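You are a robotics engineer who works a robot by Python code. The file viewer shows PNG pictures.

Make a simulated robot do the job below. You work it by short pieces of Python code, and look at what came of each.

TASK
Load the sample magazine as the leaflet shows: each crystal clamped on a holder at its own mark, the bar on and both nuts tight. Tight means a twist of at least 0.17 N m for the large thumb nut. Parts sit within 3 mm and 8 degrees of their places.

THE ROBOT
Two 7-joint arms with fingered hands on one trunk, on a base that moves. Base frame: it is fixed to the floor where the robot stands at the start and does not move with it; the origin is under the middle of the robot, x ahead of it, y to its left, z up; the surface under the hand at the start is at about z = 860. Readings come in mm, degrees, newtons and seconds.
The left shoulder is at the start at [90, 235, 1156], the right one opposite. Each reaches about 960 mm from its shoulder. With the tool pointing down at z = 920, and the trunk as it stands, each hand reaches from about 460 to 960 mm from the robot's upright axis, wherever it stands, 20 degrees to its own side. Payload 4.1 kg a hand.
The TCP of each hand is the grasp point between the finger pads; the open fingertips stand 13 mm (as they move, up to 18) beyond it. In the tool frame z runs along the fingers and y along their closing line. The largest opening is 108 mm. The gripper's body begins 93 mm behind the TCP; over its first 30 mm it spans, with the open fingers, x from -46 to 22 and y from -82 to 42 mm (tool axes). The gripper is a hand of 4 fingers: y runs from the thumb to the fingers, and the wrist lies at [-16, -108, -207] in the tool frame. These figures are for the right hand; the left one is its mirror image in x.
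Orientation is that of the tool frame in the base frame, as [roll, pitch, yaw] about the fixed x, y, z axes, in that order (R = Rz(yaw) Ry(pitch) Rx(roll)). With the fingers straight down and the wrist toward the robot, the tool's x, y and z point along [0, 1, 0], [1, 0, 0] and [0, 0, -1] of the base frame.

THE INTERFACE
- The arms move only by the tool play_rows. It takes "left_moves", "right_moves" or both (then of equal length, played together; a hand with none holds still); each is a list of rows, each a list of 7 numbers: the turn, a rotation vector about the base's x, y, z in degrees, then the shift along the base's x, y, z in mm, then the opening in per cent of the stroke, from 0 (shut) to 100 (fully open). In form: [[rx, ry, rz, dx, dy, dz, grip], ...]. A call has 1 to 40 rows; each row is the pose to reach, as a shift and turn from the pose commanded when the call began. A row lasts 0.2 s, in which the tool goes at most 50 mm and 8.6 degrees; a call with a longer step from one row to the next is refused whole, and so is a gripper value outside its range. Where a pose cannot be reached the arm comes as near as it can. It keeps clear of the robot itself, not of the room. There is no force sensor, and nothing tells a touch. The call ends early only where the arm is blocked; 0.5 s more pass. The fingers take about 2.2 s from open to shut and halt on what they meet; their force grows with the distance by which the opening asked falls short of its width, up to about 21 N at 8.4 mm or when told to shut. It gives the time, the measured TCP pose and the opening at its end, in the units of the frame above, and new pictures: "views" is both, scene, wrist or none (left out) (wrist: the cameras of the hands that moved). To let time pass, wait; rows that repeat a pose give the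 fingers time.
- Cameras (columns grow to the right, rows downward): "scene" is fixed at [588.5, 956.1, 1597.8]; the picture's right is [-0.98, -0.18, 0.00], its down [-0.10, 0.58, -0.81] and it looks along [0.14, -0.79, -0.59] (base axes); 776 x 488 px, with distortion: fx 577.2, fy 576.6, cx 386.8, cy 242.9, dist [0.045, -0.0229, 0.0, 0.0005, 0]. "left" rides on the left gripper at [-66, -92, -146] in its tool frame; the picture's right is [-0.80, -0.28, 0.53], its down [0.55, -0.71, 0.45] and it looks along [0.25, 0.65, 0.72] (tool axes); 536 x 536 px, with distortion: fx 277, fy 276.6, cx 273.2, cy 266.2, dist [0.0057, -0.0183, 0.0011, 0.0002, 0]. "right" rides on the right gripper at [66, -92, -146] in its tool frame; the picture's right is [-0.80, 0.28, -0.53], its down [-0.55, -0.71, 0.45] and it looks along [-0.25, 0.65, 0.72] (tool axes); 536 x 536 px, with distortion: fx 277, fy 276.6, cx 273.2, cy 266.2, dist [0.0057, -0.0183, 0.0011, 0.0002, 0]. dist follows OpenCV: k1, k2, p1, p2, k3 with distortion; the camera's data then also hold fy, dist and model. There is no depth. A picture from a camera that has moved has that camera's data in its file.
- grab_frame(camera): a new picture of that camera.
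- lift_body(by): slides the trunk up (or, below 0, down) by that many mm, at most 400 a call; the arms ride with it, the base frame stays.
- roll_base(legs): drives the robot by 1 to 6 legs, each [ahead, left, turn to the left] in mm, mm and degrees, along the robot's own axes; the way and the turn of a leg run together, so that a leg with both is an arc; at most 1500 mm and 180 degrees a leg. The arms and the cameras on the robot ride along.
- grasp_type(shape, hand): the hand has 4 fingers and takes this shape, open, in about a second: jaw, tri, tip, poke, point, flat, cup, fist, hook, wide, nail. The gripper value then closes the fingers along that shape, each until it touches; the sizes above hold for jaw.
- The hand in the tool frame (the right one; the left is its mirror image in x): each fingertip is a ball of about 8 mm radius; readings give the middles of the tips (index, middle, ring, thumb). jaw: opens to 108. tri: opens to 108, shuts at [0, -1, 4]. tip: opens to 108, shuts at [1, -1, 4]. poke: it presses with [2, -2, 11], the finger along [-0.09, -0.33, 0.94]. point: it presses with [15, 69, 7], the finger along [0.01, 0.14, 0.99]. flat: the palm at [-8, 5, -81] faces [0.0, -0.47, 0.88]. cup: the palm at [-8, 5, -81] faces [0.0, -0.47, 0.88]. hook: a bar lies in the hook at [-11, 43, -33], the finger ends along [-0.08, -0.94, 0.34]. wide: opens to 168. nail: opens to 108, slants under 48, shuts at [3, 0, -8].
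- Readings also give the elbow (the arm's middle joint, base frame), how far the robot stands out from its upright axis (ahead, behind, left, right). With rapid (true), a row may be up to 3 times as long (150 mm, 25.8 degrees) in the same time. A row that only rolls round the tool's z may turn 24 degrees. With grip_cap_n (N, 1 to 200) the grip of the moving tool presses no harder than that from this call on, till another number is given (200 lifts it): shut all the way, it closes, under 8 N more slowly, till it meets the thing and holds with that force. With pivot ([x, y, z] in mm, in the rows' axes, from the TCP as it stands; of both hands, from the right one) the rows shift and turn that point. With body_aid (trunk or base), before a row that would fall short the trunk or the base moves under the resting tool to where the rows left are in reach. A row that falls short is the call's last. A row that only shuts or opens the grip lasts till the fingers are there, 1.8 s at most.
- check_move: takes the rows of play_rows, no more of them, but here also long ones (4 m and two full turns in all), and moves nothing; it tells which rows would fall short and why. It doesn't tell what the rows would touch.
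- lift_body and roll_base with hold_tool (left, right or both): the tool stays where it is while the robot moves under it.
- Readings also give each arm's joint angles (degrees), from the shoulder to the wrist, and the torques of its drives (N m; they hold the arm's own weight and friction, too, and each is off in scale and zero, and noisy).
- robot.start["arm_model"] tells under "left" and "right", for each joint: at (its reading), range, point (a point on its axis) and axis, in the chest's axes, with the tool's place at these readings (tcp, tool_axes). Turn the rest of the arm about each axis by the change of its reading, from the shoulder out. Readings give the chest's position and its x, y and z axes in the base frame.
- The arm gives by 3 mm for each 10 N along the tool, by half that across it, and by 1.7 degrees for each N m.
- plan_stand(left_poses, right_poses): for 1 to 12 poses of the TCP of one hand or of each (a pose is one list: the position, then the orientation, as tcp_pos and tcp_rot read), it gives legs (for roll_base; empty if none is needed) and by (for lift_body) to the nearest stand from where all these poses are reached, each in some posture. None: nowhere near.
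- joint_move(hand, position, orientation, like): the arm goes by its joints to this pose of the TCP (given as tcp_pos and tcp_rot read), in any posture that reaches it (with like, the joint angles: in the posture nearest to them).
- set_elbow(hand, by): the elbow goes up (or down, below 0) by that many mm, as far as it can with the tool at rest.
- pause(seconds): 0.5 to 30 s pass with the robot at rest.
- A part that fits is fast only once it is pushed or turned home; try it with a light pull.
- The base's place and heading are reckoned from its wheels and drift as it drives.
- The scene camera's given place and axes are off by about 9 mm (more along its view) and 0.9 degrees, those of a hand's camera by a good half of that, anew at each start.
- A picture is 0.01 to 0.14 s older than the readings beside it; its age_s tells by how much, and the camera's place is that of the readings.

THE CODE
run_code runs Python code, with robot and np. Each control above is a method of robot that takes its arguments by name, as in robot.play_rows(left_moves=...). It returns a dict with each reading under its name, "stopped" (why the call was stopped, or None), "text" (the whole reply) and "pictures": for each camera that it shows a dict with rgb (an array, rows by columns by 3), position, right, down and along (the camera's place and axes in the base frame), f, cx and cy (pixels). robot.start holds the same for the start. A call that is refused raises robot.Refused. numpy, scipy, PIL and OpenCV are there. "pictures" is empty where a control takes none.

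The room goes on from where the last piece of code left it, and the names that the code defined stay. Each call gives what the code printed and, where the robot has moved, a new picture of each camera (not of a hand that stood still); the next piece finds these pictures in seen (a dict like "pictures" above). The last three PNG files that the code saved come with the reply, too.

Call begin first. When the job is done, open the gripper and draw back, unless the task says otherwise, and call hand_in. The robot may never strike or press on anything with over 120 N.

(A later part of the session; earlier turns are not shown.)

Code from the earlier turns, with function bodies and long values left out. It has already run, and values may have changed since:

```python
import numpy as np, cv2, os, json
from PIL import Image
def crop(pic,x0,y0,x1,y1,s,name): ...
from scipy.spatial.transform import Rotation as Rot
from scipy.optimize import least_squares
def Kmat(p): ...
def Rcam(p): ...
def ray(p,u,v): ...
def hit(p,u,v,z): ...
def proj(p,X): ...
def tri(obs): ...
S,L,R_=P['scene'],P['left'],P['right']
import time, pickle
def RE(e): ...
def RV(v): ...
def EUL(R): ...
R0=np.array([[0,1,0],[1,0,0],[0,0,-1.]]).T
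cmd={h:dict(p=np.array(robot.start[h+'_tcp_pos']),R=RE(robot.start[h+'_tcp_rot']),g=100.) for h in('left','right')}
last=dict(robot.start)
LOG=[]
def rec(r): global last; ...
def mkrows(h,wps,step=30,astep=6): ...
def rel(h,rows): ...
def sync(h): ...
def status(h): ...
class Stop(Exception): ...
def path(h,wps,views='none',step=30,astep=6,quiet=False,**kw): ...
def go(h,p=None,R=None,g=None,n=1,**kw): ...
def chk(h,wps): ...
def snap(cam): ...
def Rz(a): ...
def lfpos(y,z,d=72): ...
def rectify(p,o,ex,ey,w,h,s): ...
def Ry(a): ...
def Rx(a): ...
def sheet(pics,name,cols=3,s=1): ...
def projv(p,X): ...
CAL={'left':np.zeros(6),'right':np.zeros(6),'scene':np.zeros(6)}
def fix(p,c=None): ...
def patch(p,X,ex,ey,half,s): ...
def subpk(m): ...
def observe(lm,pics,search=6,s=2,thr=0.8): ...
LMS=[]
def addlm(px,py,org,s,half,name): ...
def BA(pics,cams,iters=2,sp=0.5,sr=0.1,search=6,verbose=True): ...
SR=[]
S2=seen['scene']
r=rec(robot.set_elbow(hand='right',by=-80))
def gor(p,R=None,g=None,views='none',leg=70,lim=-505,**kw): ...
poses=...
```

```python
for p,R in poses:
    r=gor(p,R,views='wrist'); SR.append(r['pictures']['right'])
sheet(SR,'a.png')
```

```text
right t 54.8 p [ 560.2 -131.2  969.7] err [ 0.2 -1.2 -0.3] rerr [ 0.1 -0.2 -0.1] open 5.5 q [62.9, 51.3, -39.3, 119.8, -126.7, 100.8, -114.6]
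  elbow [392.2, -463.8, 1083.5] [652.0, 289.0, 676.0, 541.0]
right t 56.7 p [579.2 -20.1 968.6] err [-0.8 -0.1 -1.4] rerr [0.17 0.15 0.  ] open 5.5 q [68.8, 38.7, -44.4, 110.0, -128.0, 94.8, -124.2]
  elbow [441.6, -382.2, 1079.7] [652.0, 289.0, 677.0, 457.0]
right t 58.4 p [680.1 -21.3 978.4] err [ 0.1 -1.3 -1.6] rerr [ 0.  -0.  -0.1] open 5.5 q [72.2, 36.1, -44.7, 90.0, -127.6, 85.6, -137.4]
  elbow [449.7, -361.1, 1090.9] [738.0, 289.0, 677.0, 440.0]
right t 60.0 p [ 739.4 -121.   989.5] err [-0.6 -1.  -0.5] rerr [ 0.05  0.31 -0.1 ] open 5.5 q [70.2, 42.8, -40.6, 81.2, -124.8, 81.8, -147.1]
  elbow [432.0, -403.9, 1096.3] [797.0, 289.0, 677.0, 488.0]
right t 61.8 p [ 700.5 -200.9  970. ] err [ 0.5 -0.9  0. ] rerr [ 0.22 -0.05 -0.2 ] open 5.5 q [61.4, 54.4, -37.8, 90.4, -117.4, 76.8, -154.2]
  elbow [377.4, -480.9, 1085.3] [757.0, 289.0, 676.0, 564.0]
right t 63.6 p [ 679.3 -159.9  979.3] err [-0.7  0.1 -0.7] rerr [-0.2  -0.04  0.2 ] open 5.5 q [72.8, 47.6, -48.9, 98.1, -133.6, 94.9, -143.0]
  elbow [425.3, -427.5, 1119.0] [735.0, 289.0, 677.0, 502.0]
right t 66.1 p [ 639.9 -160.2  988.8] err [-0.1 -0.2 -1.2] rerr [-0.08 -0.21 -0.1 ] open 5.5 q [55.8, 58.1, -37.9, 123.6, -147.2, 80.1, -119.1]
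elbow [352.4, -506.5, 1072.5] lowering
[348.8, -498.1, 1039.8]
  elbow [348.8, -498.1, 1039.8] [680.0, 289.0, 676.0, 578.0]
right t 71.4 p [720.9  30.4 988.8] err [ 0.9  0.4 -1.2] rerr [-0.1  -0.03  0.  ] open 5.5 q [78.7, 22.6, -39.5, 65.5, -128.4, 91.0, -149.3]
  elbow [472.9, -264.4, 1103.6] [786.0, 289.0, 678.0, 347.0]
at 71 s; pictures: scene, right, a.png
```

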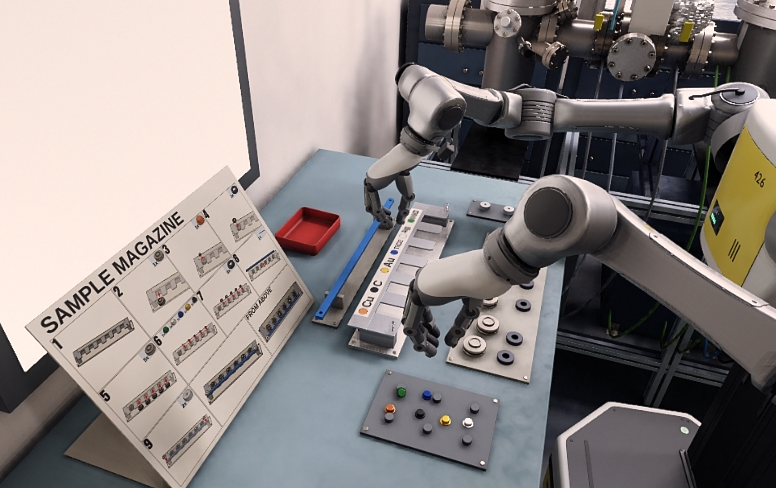

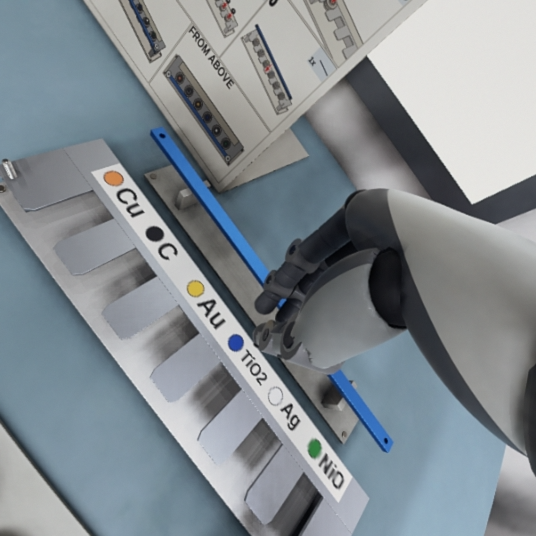

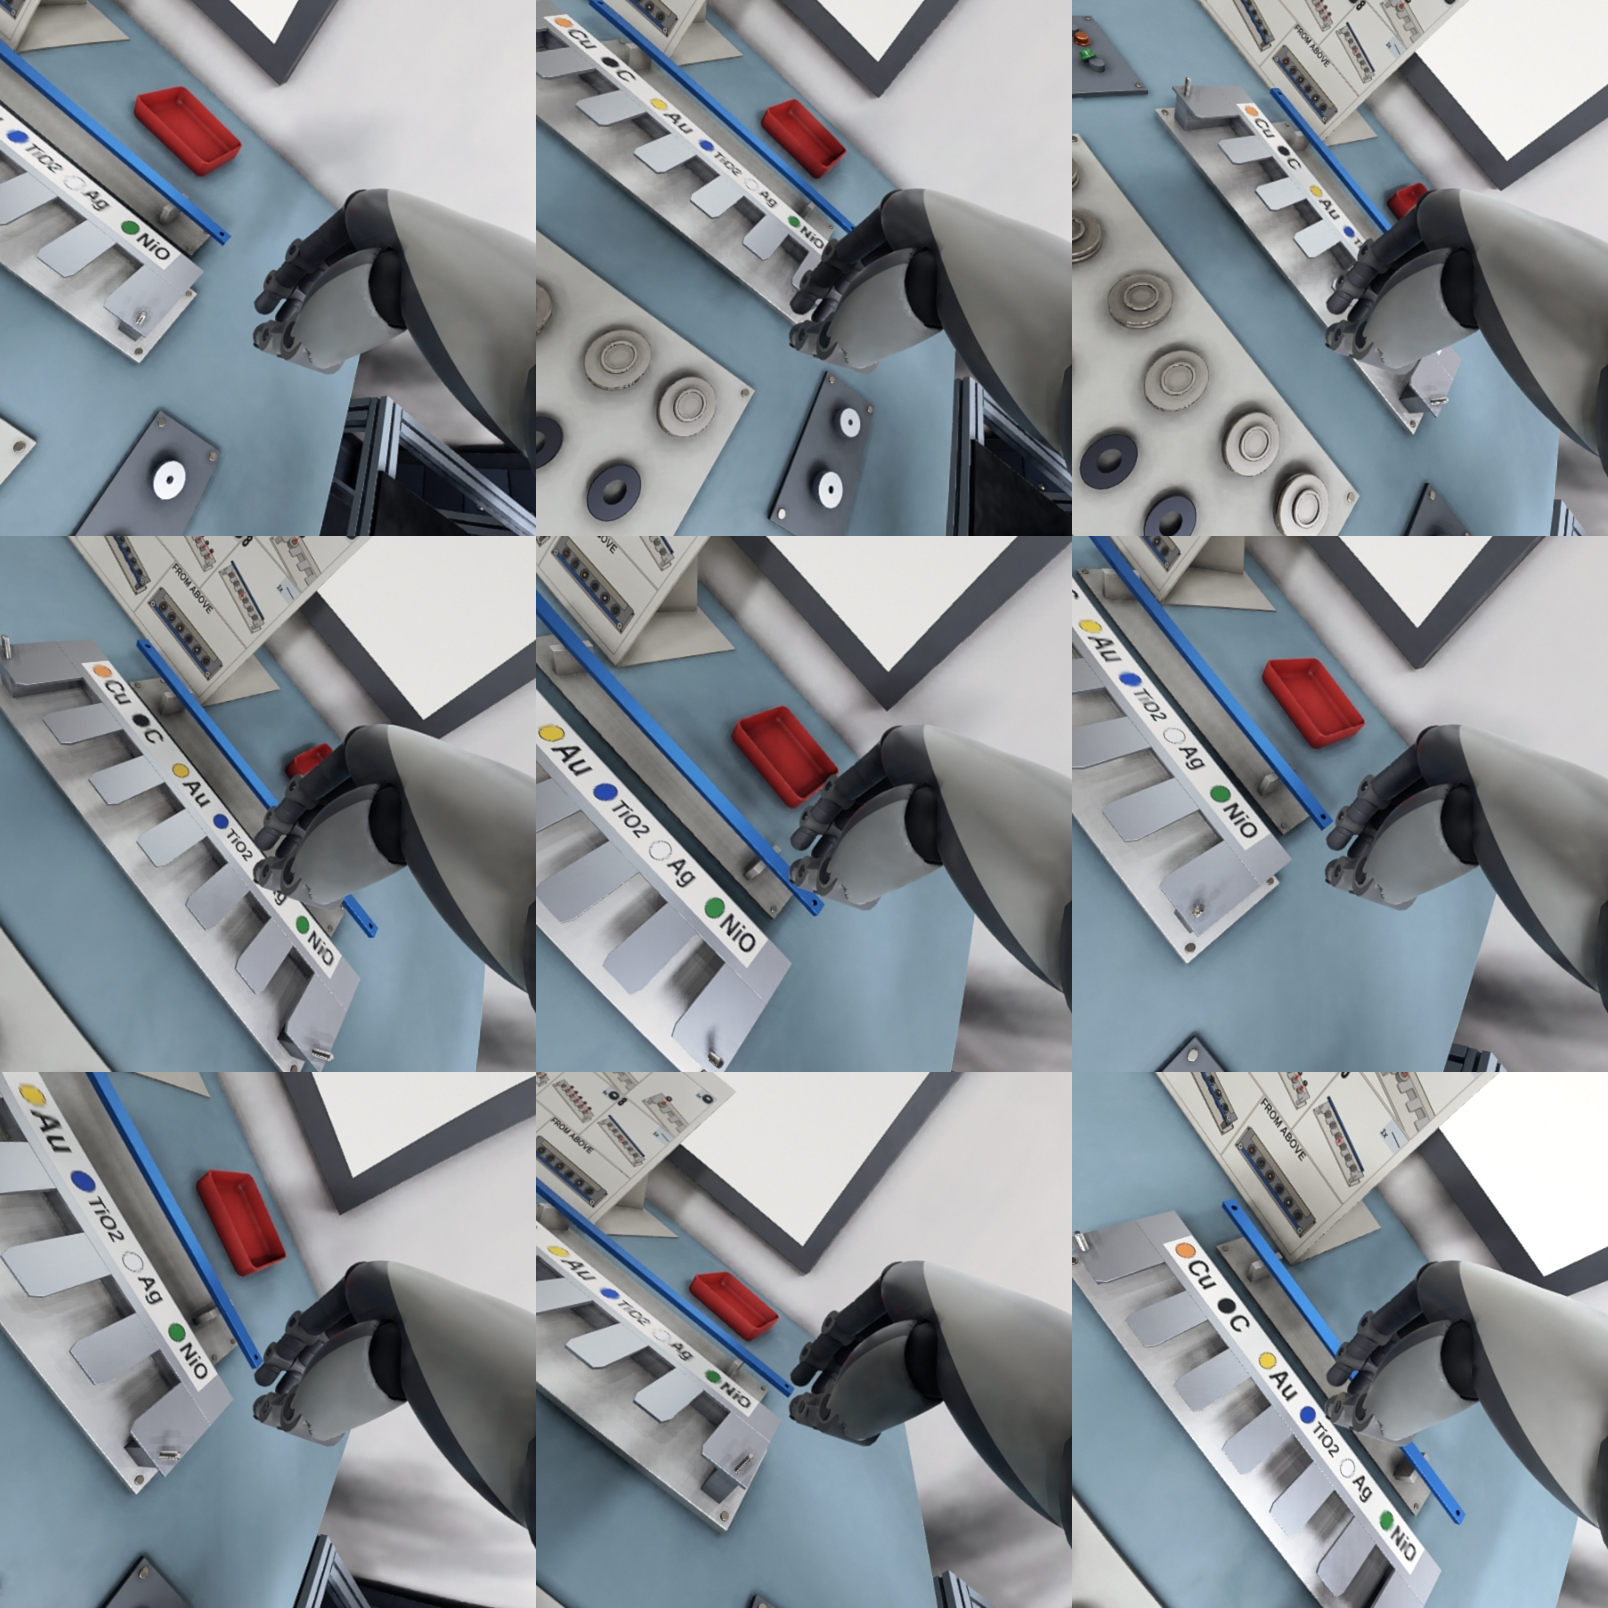

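```python
for k in('scene','right','left'):
    pass
for lm in LMS:
    if lm['name']=='tNi': lm['X']=np.array([699.,-129.5,904.3])
    if lm['name']=='bh2': lm['X']=np.array([765.,-177.,904.])
t0=time.time()
DL=BA([p for p in LOG if p['cam'] in('left','right')],['left','right'],search=7)
print(time.time()-t0)
for lm in LMS:
    if lm['name']!='leaf': print(lm['name'],lm['X'],lm.get('n'))
```

```text
obs 673 rms px 0.14832365030571826 {'left': array([-1.  , -0.1 ,  0.23,  0.  ,  0.15,  0.69]), 'right': array([ 0.33,  0.04, -4.47, -0.1 , -0.1 , -0.09])} sd [0.69 0.57 0.56 0.06 0.05 0.05 0.71 0.73 0.66 0.07 0.08 0.06]
obs 675 rms px 0.0678583394225899 {'left': array([-1.29, -0.02,  0.39,  0.02,  0.18,  0.69]), 'right': array([ 0.27, -0.14, -4.39, -0.09, -0.09, -0.09])} sd [0.68 0.57 0.56 0.06 0.05 0.05 0.71 0.71 0.66 0.07 0.08 0.06]
1 right 22 0.1 [ 0.58  0.43 -0.31  0.03 -0.   -0.03]
2 left 39 0.07 [ 0.31 -0.07  0.43 -0.06  0.06  0.08]
3 left 32 0.06 [ 0.21  0.09 -0.51  0.01  0.02  0.02]
4 left 31 0.04 [ 0.01  0.15  0.04 -0.02  0.08 -0.04]
5 left 15 0.07 [ 0.19  0.16  0.91 -0.09  0.    0.04]
6 left 18 0.07 [ 0.16  0.08 -0.38 -0.01  0.03 -0.02]
7 left 15 0.1 [-0.54  0.2   0.05 -0.01  0.01  0.01]
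8 left 22 0.05 [ 0.71 -0.67  0.29  0.04 -0.01 -0.  ]
9 left 36 0.07 [ 0.35  0.84 -0.19  0.06 -0.02  0.02]
10 left 36 0.07 [ 0.01  0.03 -0.75  0.07  0.01  0.06]
11 left 30 0.09 [-0.17  0.09 -0.63  0.05 -0.04 -0.05]
12 left 44 0.05 [-1.01 -0.02  0.3   0.02 -0.11  0.  ]
13 left 30 0.04 [ 0.39 -0.04 -0.64  0.    0.03 -0.02]
14 left 13 0.06 [-0.61 -0.29  0.59  0.05 -0.03 -0.04]
15 left 16 0.05 [0.48 0.15 0.04 0.   0.02 0.02]
16 left 7 0.08 [-0.03  0.08  0.16 -0.04 -0.05 -0.03]
17 left 9 0.05 [ 0.07  0.   -0.26 -0.05 -0.03 -0.04]
18 left 10 0.05 [-0.23  0.03 -0.06 -0.06 -0.05 -0.03]
19 left 19 0.06 [-0.01 -0.03  0.45 -0.02  0.03  0.11]
20 left 41 0.07 [-0.18  0.16  0.26  0.02 -0.03 -0.03]
21 left 32 0.04 [-0.1  -0.62  0.26  0.03  0.03 -0.05]
22 left 30 0.13 [-0.24 -0.35 -0.39  0.01  0.05  0.01]
23 right 6 0.07 [-0.35 -0.28 -0.11  0.02 -0.08  0.09]
24 right 9 0.08 [ 0.67  0.19 -0.15  0.05  0.06 -0.01]
25 right 12 0.06 [-0.35  0.33  0.01 -0.04 -0.04 -0.02]
26 right 18 0.05 [-0.61 -0.29  0.07 -0.01 -0.11  0.02]
27 right 18 0.04 [-0.24 -0.26  0.23 -0.03  0.01  0.02]
28 right 11 0.07 [-0.07  0.93  0.28 -0.04  0.04 -0.06]
29 right 8 0.07 [-0.45 -0.65 -0.12 -0.   -0.05  0.01]
30 right 8 0.09 [ 0.28 -0.8   0.28  0.06  0.09  0.02]
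31 right 19 0.05 [ 0.19  0.22  0.24 -0.02  0.03 -0.03]
32 right 19 0.06 [ 0.4   0.18 -0.48 -0.01  0.05 -0.01]
82.00723648071289
Cu [742.23 202.09 904.47] 15
C [739.82 146.04 904.54] 15
Au [731.17  84.6  904.59] 16
Ti [717.88  20.01 904.64] 13
Ag [706.82 -41.65 904.67] 10
Ni [ 698.8  -103.6   904.64] 12
tCu [736.94 176.13 904.44] 15
tC [736.51 126.02 904.5 ] 13
tAu [727.13  58.81 904.64] 16
tTi [713.81  -7.02 904.69] 12
tAg [705.02 -64.74 904.67] 11
tNi [ 696.85 -127.22  904.77] 9
bh1 [812.23 221.7  904.08] 16
bh2 [ 763.52 -174.2   904.34] 6
s1 [684.11 303.78 866.87] 3
s2 [521.2  440.67 862.42] 3
s3 [506.25 324.5  866.  ] None
s4 [583.15 251.54 866.51] 8
s5 [682.43 257.62 868.78] 5
s6 [757.39 248.98 868.1 ] 5
at 71 s; pictures: none, as the robot has not moved
```

```python
def F(p):
    return fix(p,CAL[p['cam']]+DL.get(p.get('id'),np.zeros(6)))
def topview(p,x1,y1,z,w,h,s,yaw=0,grid=10,org=None,lab=True):
    # picture: up = +u (ahead), left = +v ; u,v axes turned by yaw about org
    org=np.zeros(3) if org is None else np.array([org[0],org[1],0.])
    U,V=Rz(yaw)[:,0],Rz(yaw)[:,1]
    im=rectify(p,org+x1*U+y1*V+[0,0,z],-V,-U,w,h,s).copy()
    if grid:
        ov=im.copy()
        for v in np.arange(np.floor(y1/grid)*grid,y1-w,-grid):
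            px=int(round((y1-v)*s)); cv2.line(ov,(px,0),(px,im.shape[0]),(255,255,0),1)
            if lab: cv2.putText(im,'%d'%v,(px+2,12),0,0.4,(255,0,0),1);cv2.putText(ov,'%d'%v,(px+2,12),0,0.4,(255,0,0),1)
        for u in np.arange(np.floor(x1/grid)*grid,x1-h,-grid):
            py=int(round((x1-u)*s)); cv2.line(ov,(0,py),(im.shape[1],py),(255,255,0),1)
            if lab: cv2.putText(im,'%d'%u,(2,py-2),0,0.4,(255,0,0),1);cv2.putText(ov,'%d'%u,(2,py-2),0,0.4,(255,0,0),1)
        im=cv2.addWeighted(im,.7,ov,.3,0)
    return im
def save(im,n): Image.fromarray(im).save(n)
MO=np.array([690.,45.,0]); MY=-7
save(np.vstack([topview(F(LOG[i]),70,230,904.5,240,130,6,MY,org=MO) for i in (13,12)]),'a.png')
save(np.vstack([topview(F(LOG[i]),70,10,904.5,240,130,6,MY,org=MO) for i in (28,30)]),'b.png')
```

```text
at 71 s; pictures: a.png, b.png
```

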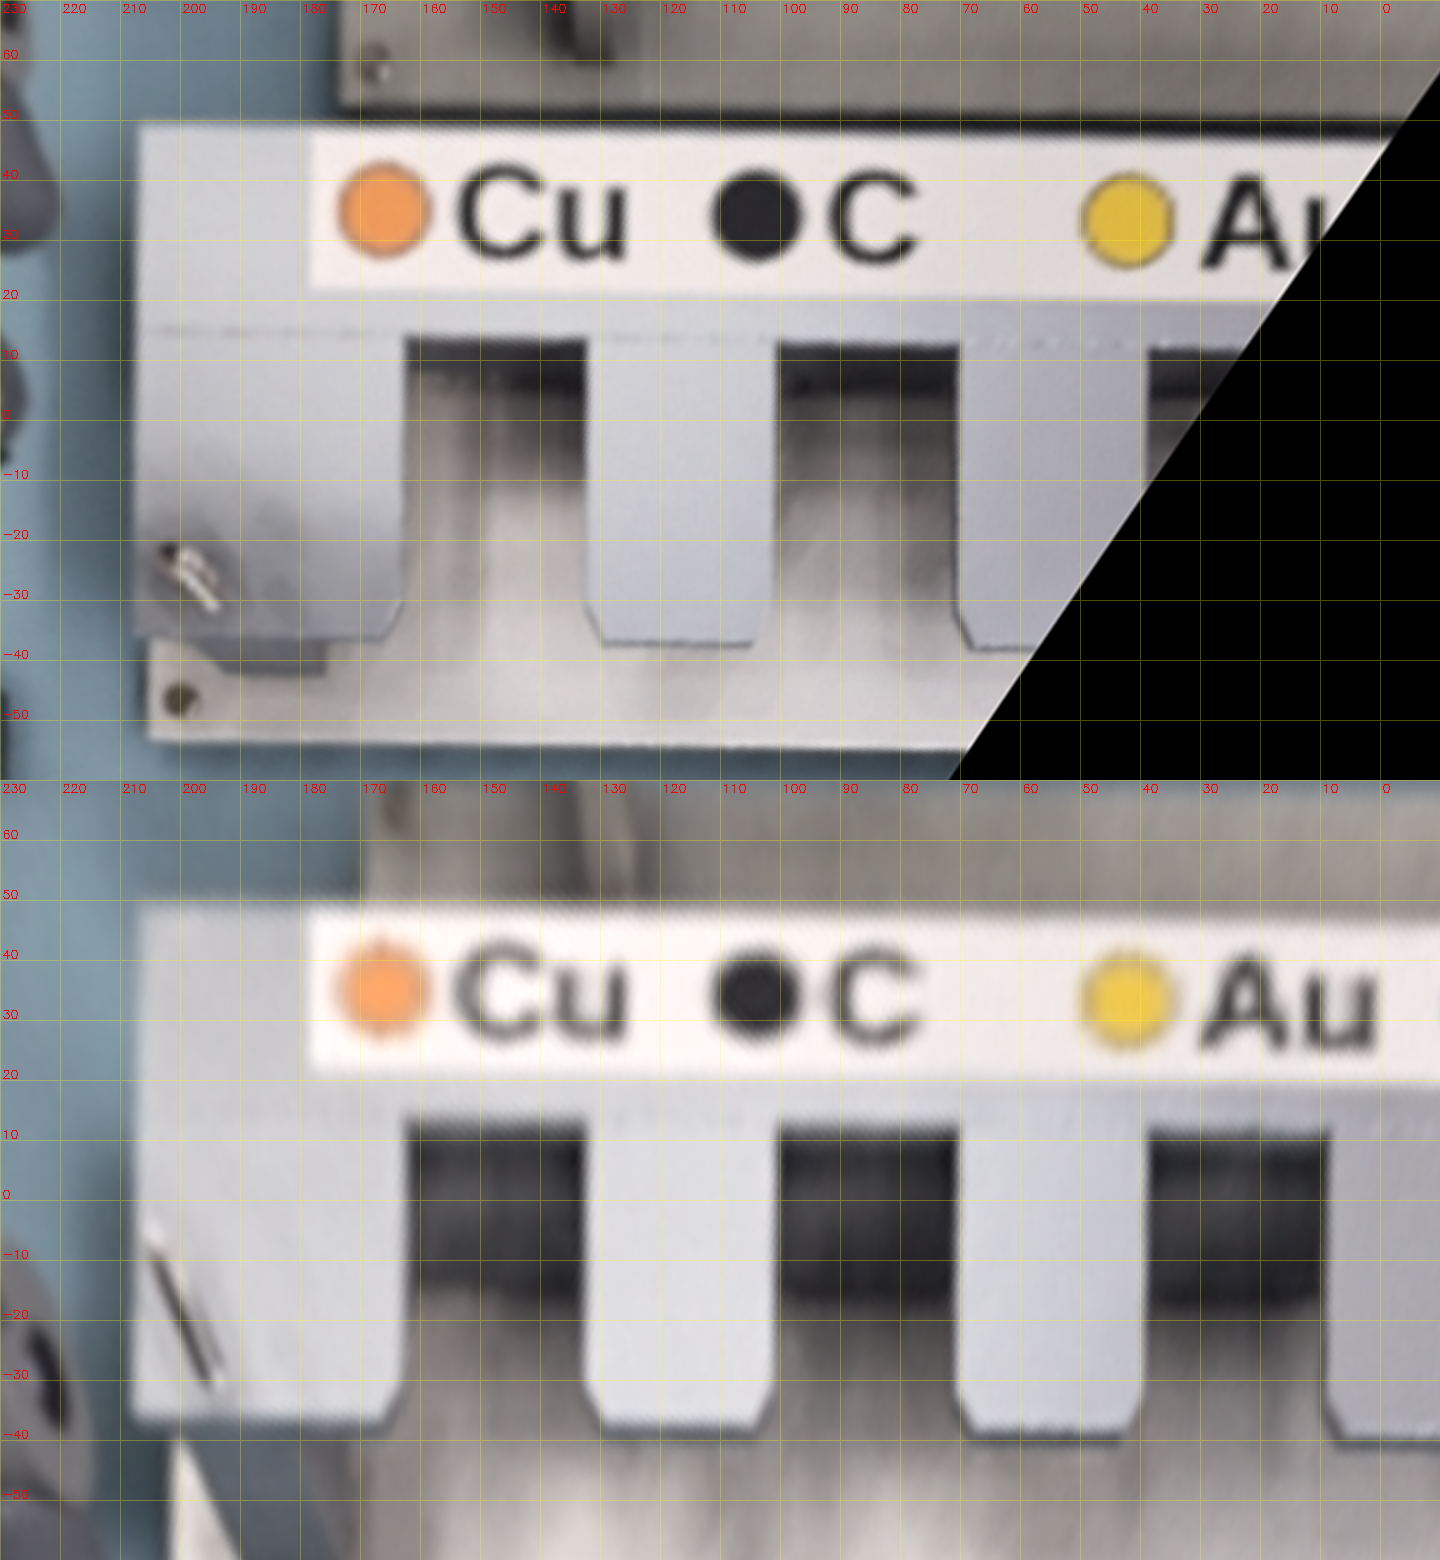

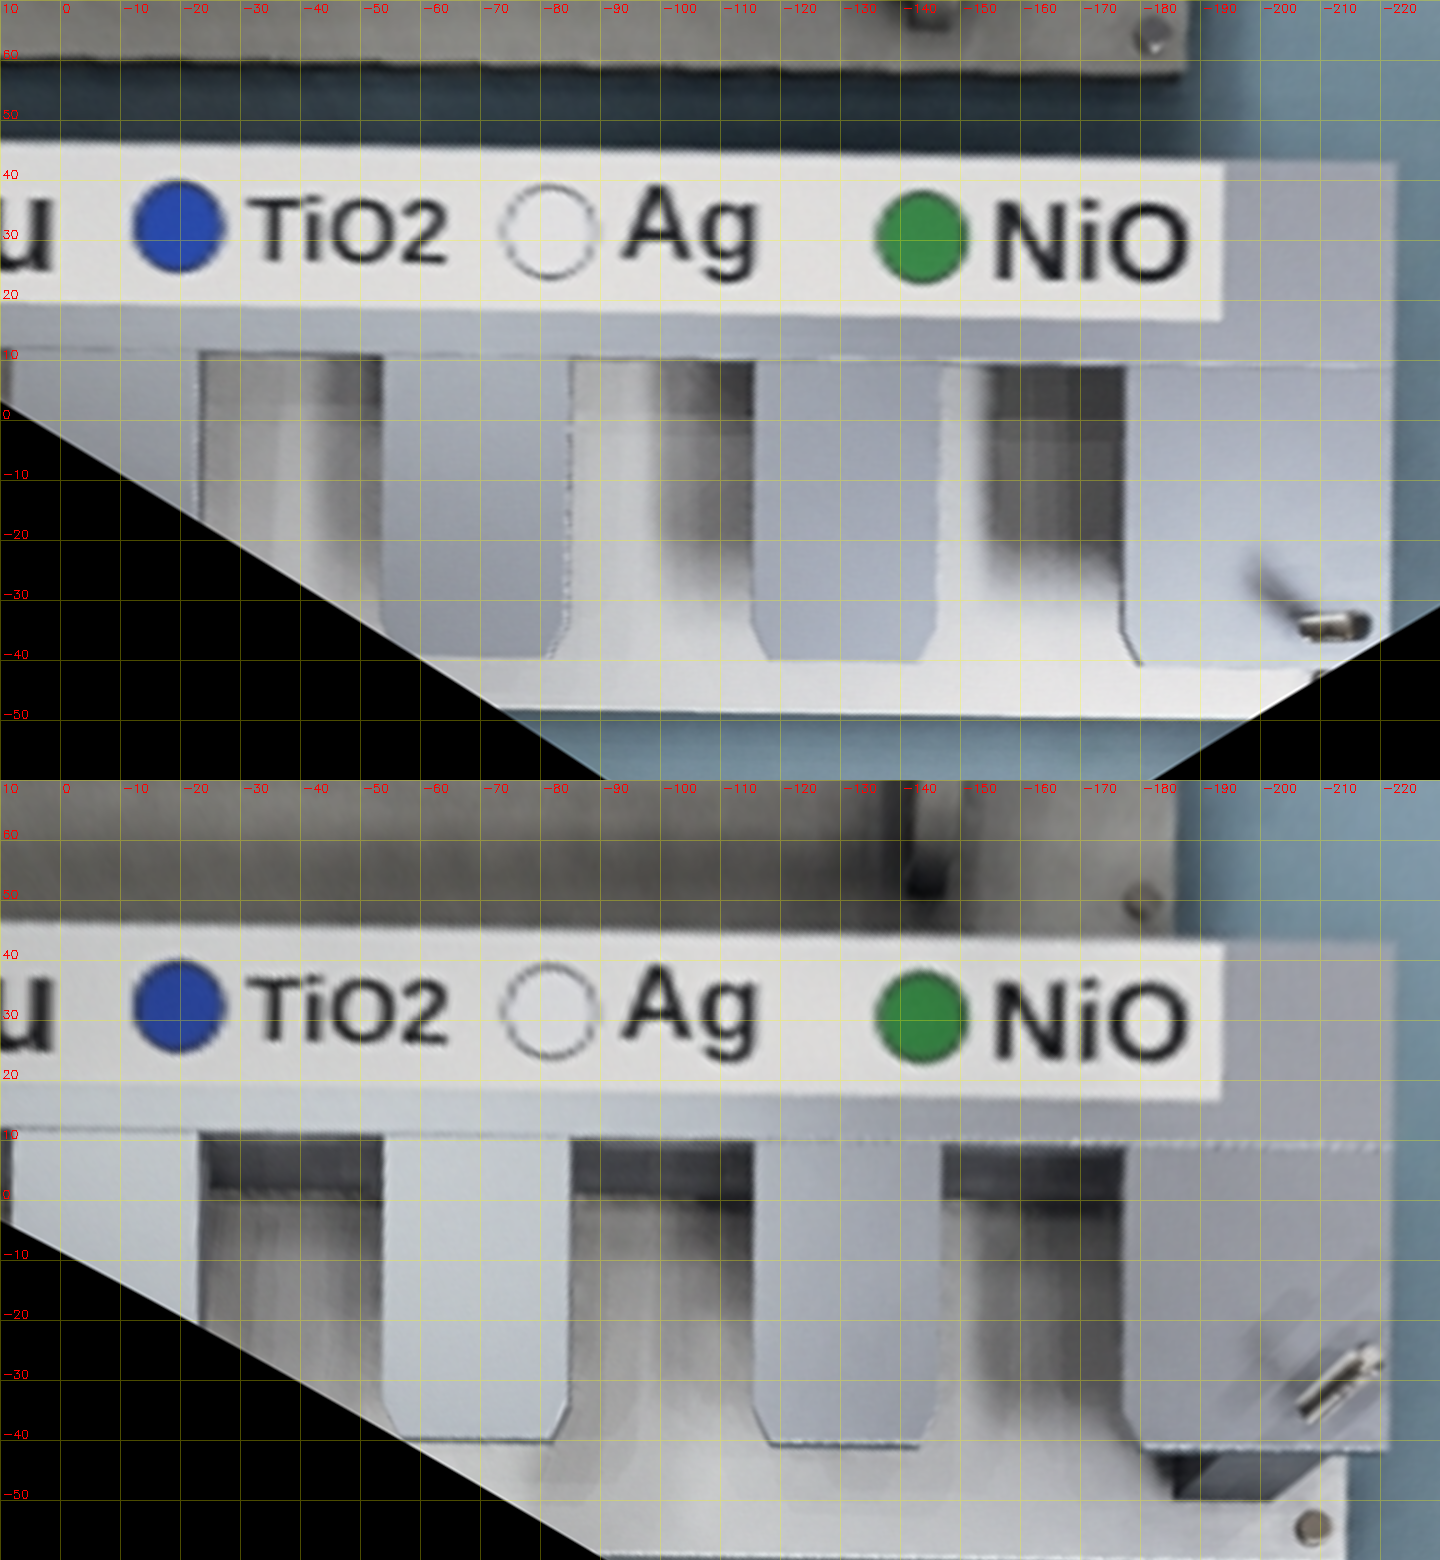

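```python
MO=MO+Rz(-7)@np.array([11.5,-7.35,0]); MY=-7.85; RM=Rz(MY)
def M(u,v,z): return MO+RM@np.array([u,v,0.])+[0,0,z]
def Minv(X): d=RM.T@(np.array(X)-MO); return d
print(MO)
gor([660,-150,1050],R0)
poses=[([640,330,1000],Ry(-40)@R0),([640,330,960],Rz(-10)@Ry(-55)@R0),([640,250,955],Rz(-15)@Ry(-55)@R0)]
chk('left',[dict(p=p,R=R) for p,R in poses])
```

```text
[700.52  36.3    0.  ]
right t 74.5 p [ 660.8 -150.7 1050. ] err [ 0.8 -0.7  0. ] rerr [ 0.5 -0.4 -0. ] open 5.5 q [68.9, 47.5, -31.4, 98.5, -126.4, 100.2, -133.0]
  elbow [415.3, -435.3, 1107.3] [715.0, 289.0, 676.0, 518.0]
every row is in reach
left fingertips at the last pose, as now bent (base frame): [[645.0, 239.0, 962.0], [650.0, 257.0, 962.0], [652.0, 274.0, 965.0], [635.0, 250.0, 944.0]]
at 75 s; pictures: scene, right
```

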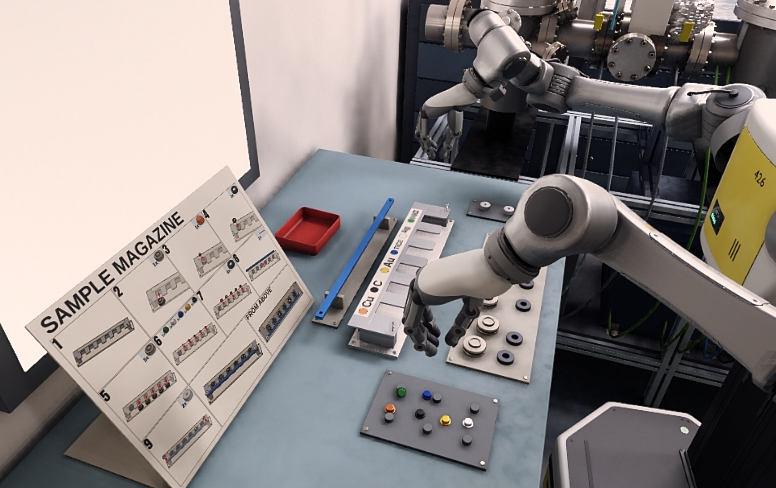

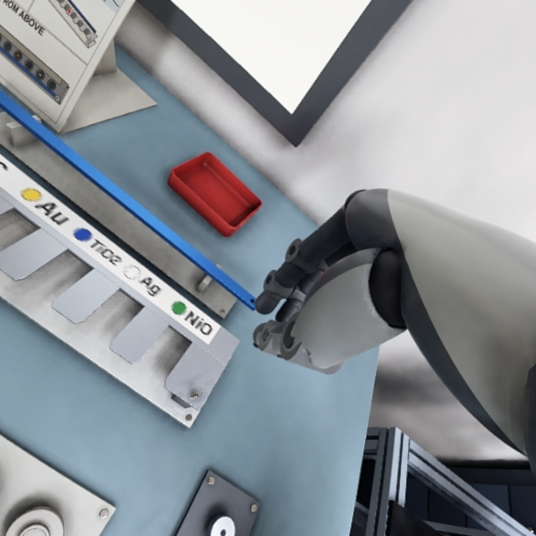

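```python
poses=[([580,480,1090],Rz(40)@R0),([560,500,1090],Rz(65)@Ry(-15)@R0)]
chk('left',[dict(p=p,R=R) for p,R in poses])
for p,R in poses:
    r=go('left',p,R,views='wrist',step=20,astep=4); print(last['left_elbow'])
crop(r['pictures']['left'],0,0,536,536,2,'a.png')
```

```text
every row is in reach
left fingertips at the last pose, as now bent (base frame): [[570.0, 506.0, 1090.0], [554.0, 513.0, 1090.0], [538.0, 520.0, 1094.0], [554.0, 490.0, 1084.0]]
left t 77.1 p [ 579.   479.3 1090.8] err [-1.  -0.7  0.8] rerr [-0.1  -0.35  0.1 ] open 3.9 q [60.2, 93.9, -43.6, 122.2, 68.8, -92.1, 83.4]
[196.3, 596.7, 1217.3]
left t 79.3 p [ 557.5  498.4 1091.3] err [-2.5 -1.6  1.3] rerr [ 0.14 -0.18  0.  ] open 3.9 q [62.4, 89.2, -51.1, 128.9, 53.0, -114.1, 109.5]
[225.7, 591.2, 1206.9]
at 79 s; pictures: scene, left, a.png
```

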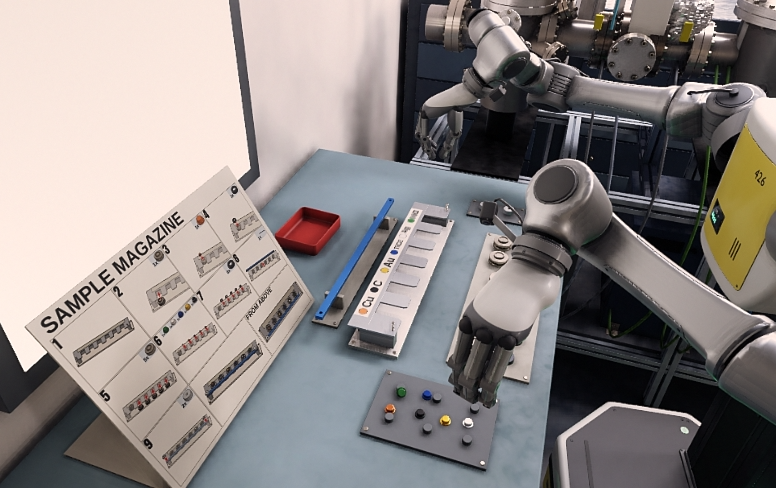

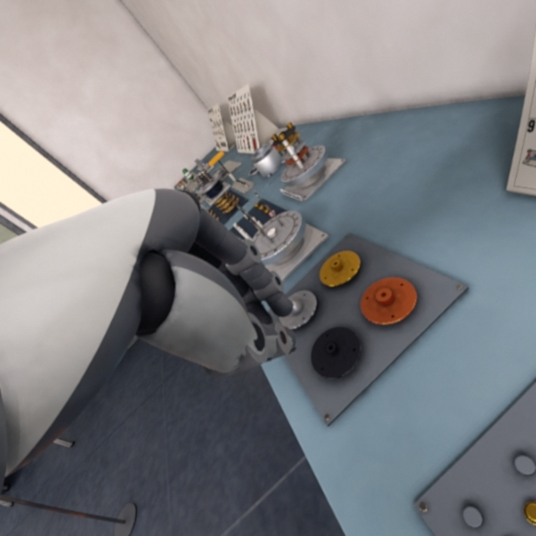

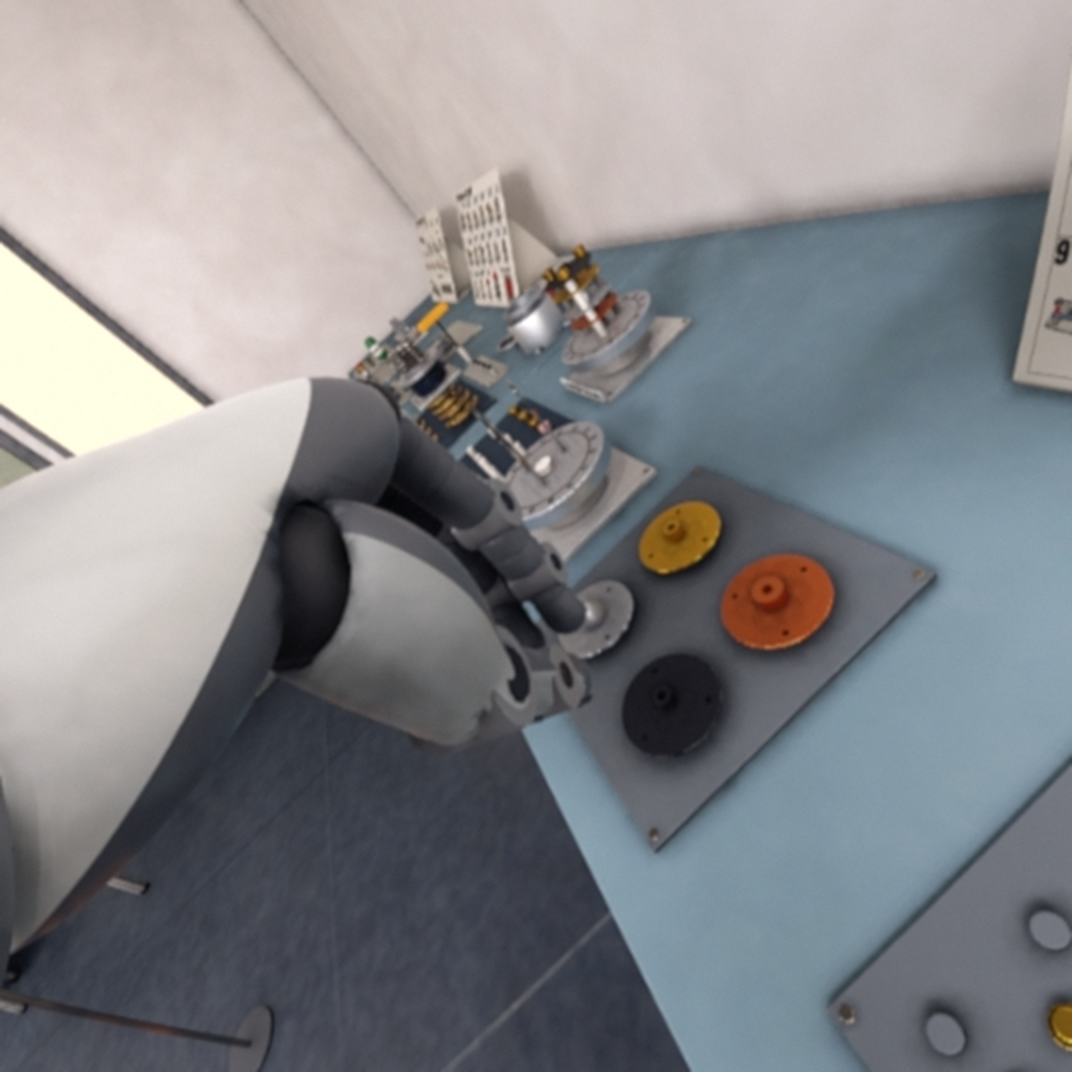

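```python
go('left',[620,400,1060],R0)
go('left',[640,330,1000],Ry(-40)@R0)
SV=[]
for p,R in [([630,330,965],Rz(-10)@Ry(-52)@R0),([610,260,955],Rz(-15)@Ry(-55)@R0),([640,420,950],Rz(-10)@Ry(-52)@R0)]:
    r=go('left',p,R,views='wrist',step=15,astep=4); SV.append(r['pictures']['left']); print(last['left_elbow'])
crop(SV[0],0,0,536,536,2,'a.png');crop(SV[1],0,0,536,536,2,'b.png');crop(SV[2],0,0,536,536,2,'c.png')
```

```text
left t 82.1 p [ 617.6  397.9 1061.6] err [-2.4 -2.1  1.6] rerr [ 0.1  0.1 -0.1] open 3.9 q [59.8, 89.7, -45.9, 120.7, 74.1, -70.2, 50.8]
left t 84.6 p [ 638.8  329.9 1001. ] err [-1.2 -0.1  1. ] rerr [0.2 0.1 0. ] open 3.9 q [29.0, 78.9, -43.9, 130.7, -5.6, -55.7, 89.3]
left t 85.9 p [628.8 330.7 965.9] err [-1.2  0.7  0.9] rerr [ 0.02  0.1  -0.1 ] open 3.8 q [10.0, 71.6, -30.9, 120.3, -37.2, -32.1, 103.5]
[142.0, 595.3, 1005.4]
left t 87.2 p [607.1 259.6 955.1] err [-2.9 -0.4  0.1] rerr [ 0.19 -0.05 -0.2 ] open 3.8 q [11.5, 64.7, -35.5, 123.7, -43.4, -34.0, 100.4]
[152.7, 575.3, 960.5]
left t 90.0 p [638.6 420.3 950.7] err [-1.4  0.3  0.7] rerr [-0.06  0.21 -0.  ] open 3.8 q [-0.5, 66.9, -13.1, 107.3, -47.1, -11.6, 111.5]
[96.7, 588.6, 975.5]
at 90 s; pictures: scene, left, a.png, b.png, c.png
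```

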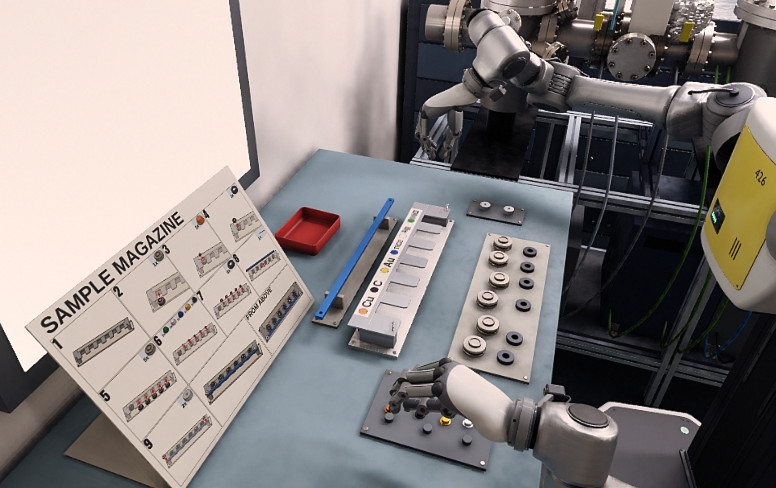

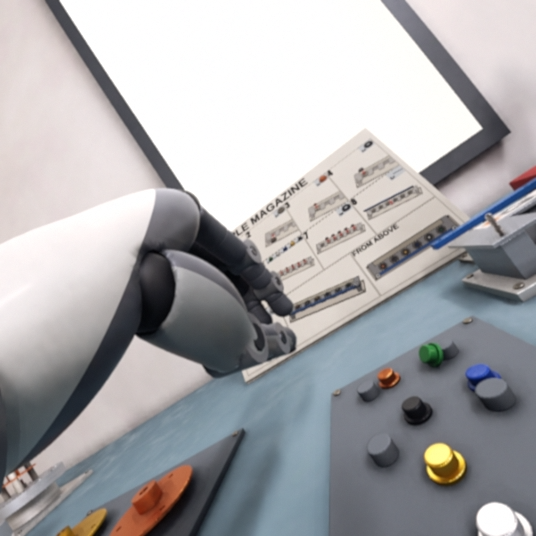

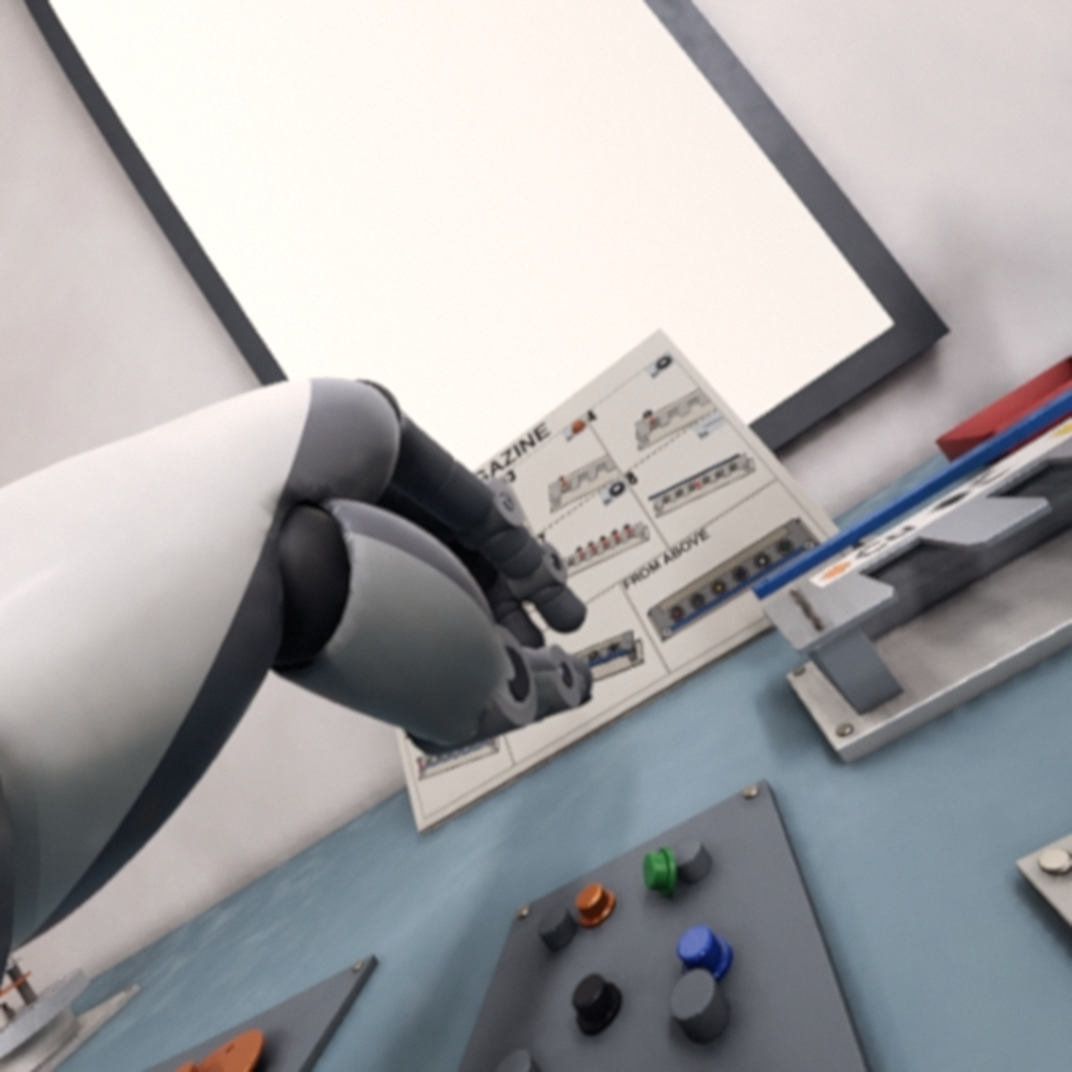

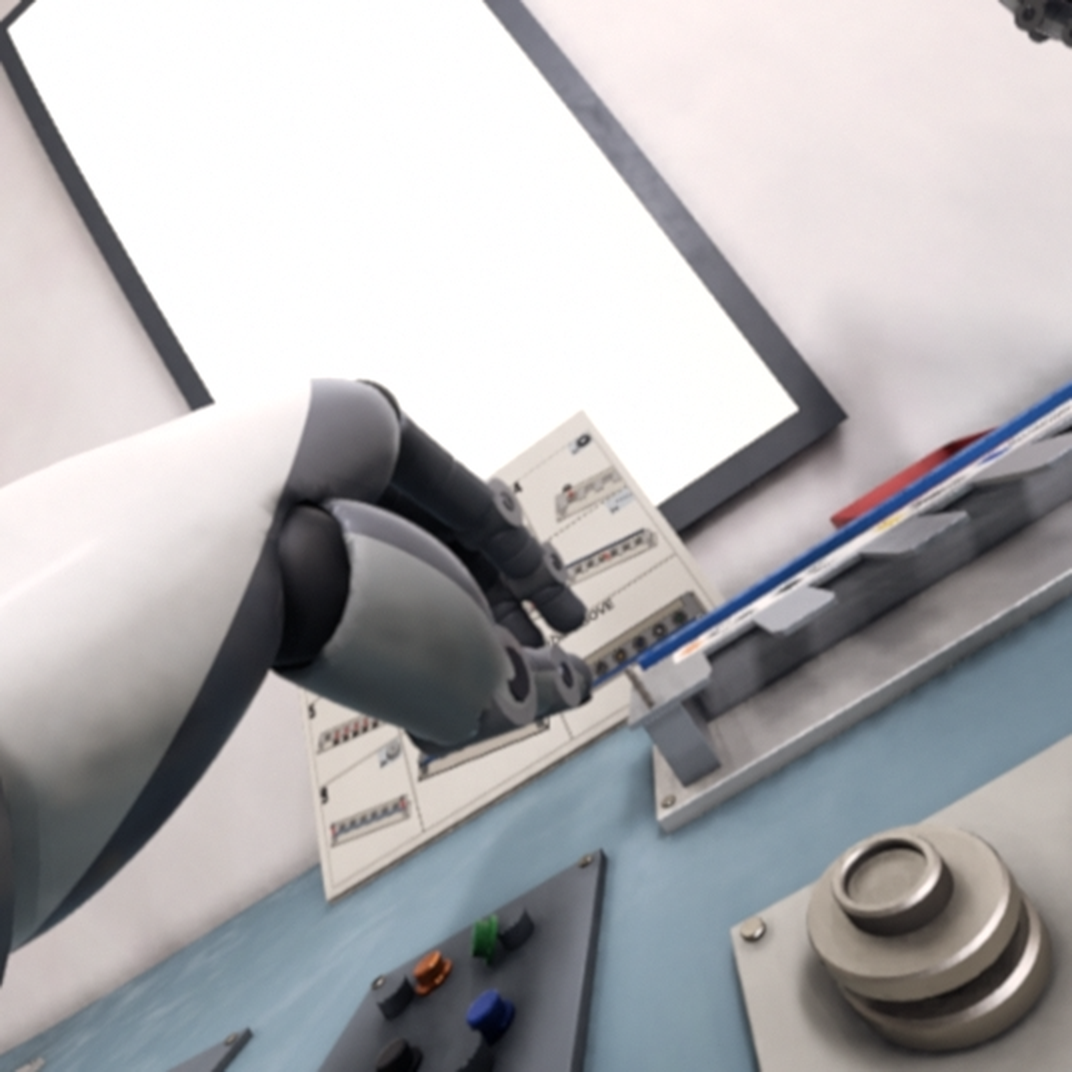

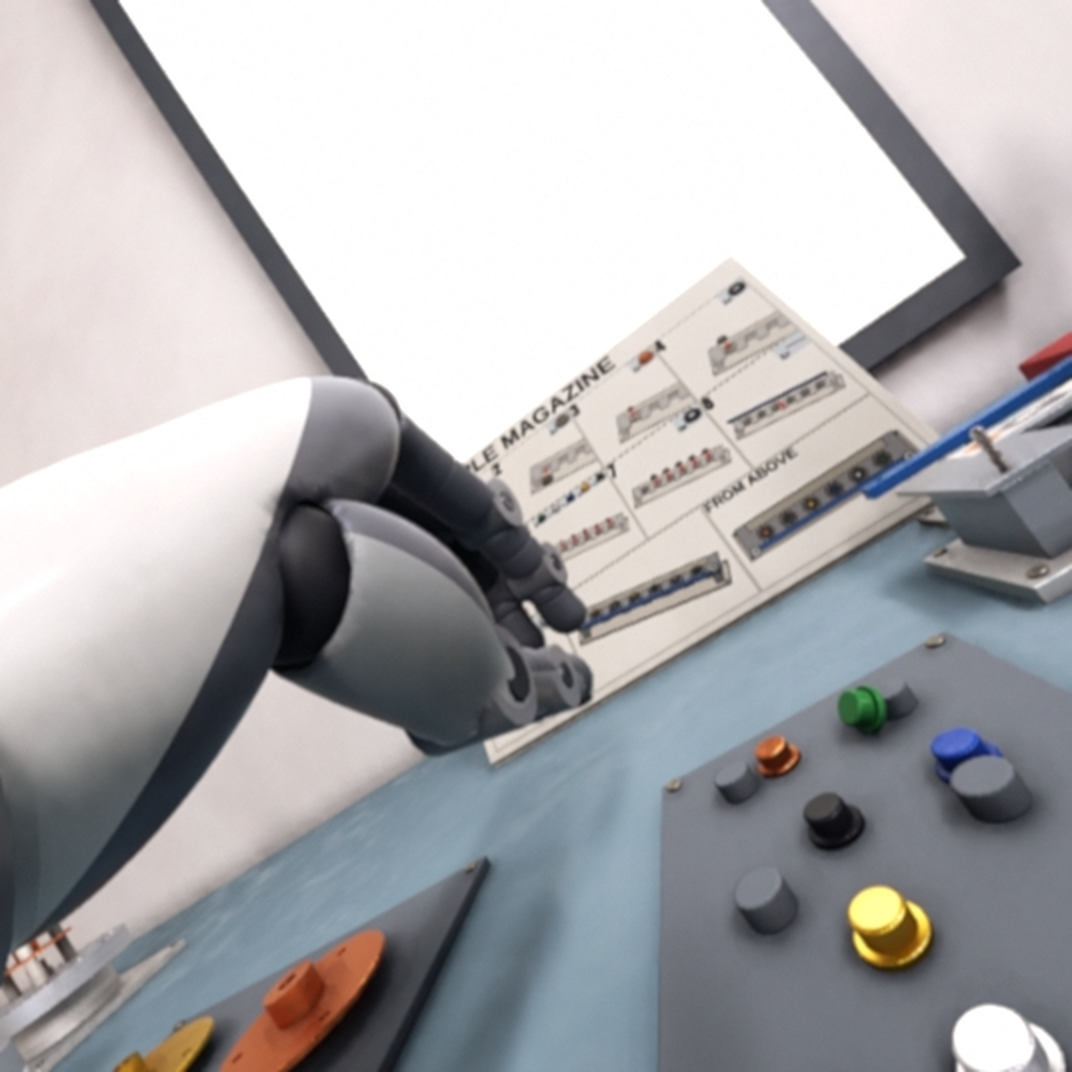

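```python
go('left',[640,330,1000],Rz(-5)@Ry(-45)@R0,step=15,astep=4)
go('left',[640,330,1020],Ry(-20)@R0,step=15,astep=4)
go('left',[620,380,1040],R0); print(last['left_elbow'])
# reference patches for registering new pictures
def setrefs():
    for lm in LMS:
        best=None
        if not lm.get('n'): lm['ref']=None; continue
        for p in LOG:
            if p['id'] not in DL or p['id']>32: continue
            q=F(p); d=q['position']-lm['X']; dist=np.linalg.norm(d); cs=abs(d@np.cross(lm['ex'],lm['ey']))/dist
            if best is not None and dist/cs>=best[0]: continue
            im,ok=patch(q,lm['X'],lm['ex'],lm['ey'],lm['half'],2)
            if ok.all() and cs>0.4: best=(dist/cs,im)
        lm['ref']=None if best is None else cv2.GaussianBlur(best[1],(0,0),1.2)
setrefs()
def reg(p,search=5,sp=0.6,sr=0.1,verbose=True,thr=0.85):
    d=DL.get(p['id'],np.zeros(6))
    for it in range(2):
        q=fix(p,CAL[p['cam']]+d); Xs=[];uv=[]
        for lm in LMS:
            if lm.get('ref') is None or lm['name'][:2]=='bh': continue
            dd=q['position']-lm['X']; cs=abs(dd@np.cross(lm['ex'],lm['ey']))/np.linalg.norm(dd)
            if cs<0.35: continue
            im,ok=patch(q,lm['X'],lm['ex'],lm['ey'],lm['half']+search,2); k=2*search
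            if not ok[k:-k,k:-k].all(): continue
            pk=subpk(cv2.matchTemplate(cv2.GaussianBlur(im,(0,0),1.0),lm['ref'],cv2.TM_CCOEFF_NORMED))
            if pk and pk[2]>thr: Xs.append(lm['X']); uv.append(projv(q,lm['X']+(pk[0]*lm['ex']+pk[1]*lm['ey'])/2))
        if len(Xs)<2:
            if verbose: print('reg',p['id'],'too few')
            return F(p)
        Xs=np.array(Xs);uv=np.array(uv)
        f=lambda x: np.concatenate([((projv(fix(p,CAL[p['cam']]+x),Xs)-uv)/0.12).ravel(),x/[sp,sp,sp,sr,sr,sr]])
        s=least_squares(f,d,loss='soft_l1',f_scale=1.5); d=s.x
    DL[p['id']]=d
    if verbose: print('reg',p['id'],len(Xs),'rms',round(float(np.sqrt(np.mean(s.fun[:-6]**2))*.12),2),d)
    return F(p)
for p in SV: reg(p)
def vcam(q,X,half,px=600,up=(0,0,1)):
    o=q['position']; a=np.array(X,float)-o; D=np.linalg.norm(a); a/=D
    rt=np.cross(a,up); rt/=np.linalg.norm(rt); dn=np.cross(a,rt); s=px/(2*half)
    im=rectify(q,np.array(X)-half*rt-half*dn,rt,dn,2*half+1e-6,2*half+1e-6,s)[:px,:px].copy()
    return dict(rgb=im,position=o,right=rt,down=dn,along=a,f=D*s,fy=D*s,cx=px/2,cy=px/2,dist=np.zeros(5))
def circ(c,r,ax=(0,0,1),n=90):
    ax=np.array(ax,float);ax/=np.linalg.norm(ax); a=np.cross(ax,[1,0,0.]); a/=np.linalg.norm(a); b=np.cross(ax,a); t=np.arange(n)/n*2*np.pi
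    return np.array(c)+r*(np.cos(t)[:,None]*a+np.sin(t)[:,None]*b)
def dots(v,X,col=(255,0,0),r=1):
    for u in projv(v,np.atleast_2d(np.array(X,float))): cv2.circle(v['rgb'],(int(round(u[0]*8)),int(round(u[1]*8))),r*8,col,-1,cv2.LINE_AA,3)
    return v
print(tri([(F(SV[1]),443.5,435),(F(LOG[12]),358,348.5),(F(LOG[11]) if False else F(LOG[10]),481.5,153)]))
H1=np.array([551,215,880.])
vs=[vcam(F(LOG[i]),H1,32,750) for i in (SV[1]['id'],12,10,18)]
sheet(vs,'a.png',2)
```

```text
left t 91.8 p [ 640.   328.2 1000.1] err [ 0.  -1.8  0.1] rerr [0.13 0.39 0.  ] open 3.8 q [25.1, 80.9, -43.3, 127.5, -16.7, -45.6, 97.2]
left t 93.6 p [ 638.5  330.4 1020.6] err [-1.5  0.4  0.6] rerr [-0.   0.2 -0. ] open 3.8 q [52.6, 85.8, -54.7, 131.6, 33.9, -60.2, 77.2]
left t 94.8 p [ 618.5  380.5 1040.6] err [-1.5  0.5  0.6] rerr [-0.2  0.  -0.3] open 3.8 q [64.5, 89.4, -54.4, 122.6, 71.4, -67.1, 55.3]
[227.6, 586.9, 1209.4]
reg 35 16 rms 0.16 [ 0.42 -0.12 -0.35 -0.02  0.14 -0.01]
reg 36 4 rms 0.14 [-0.42  0.46 -0.72 -0.03 -0.09  0.07]
reg 37 24 rms 0.06 [-0.48 -0.23  0.74  0.    0.02  0.03]
(array([543.5 , 221.45, 884.63]), [[-1.2, 3.0], [0.6, -0.2], [0.1, -1.2]])
at 95 s; pictures: scene, left, a.png
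```

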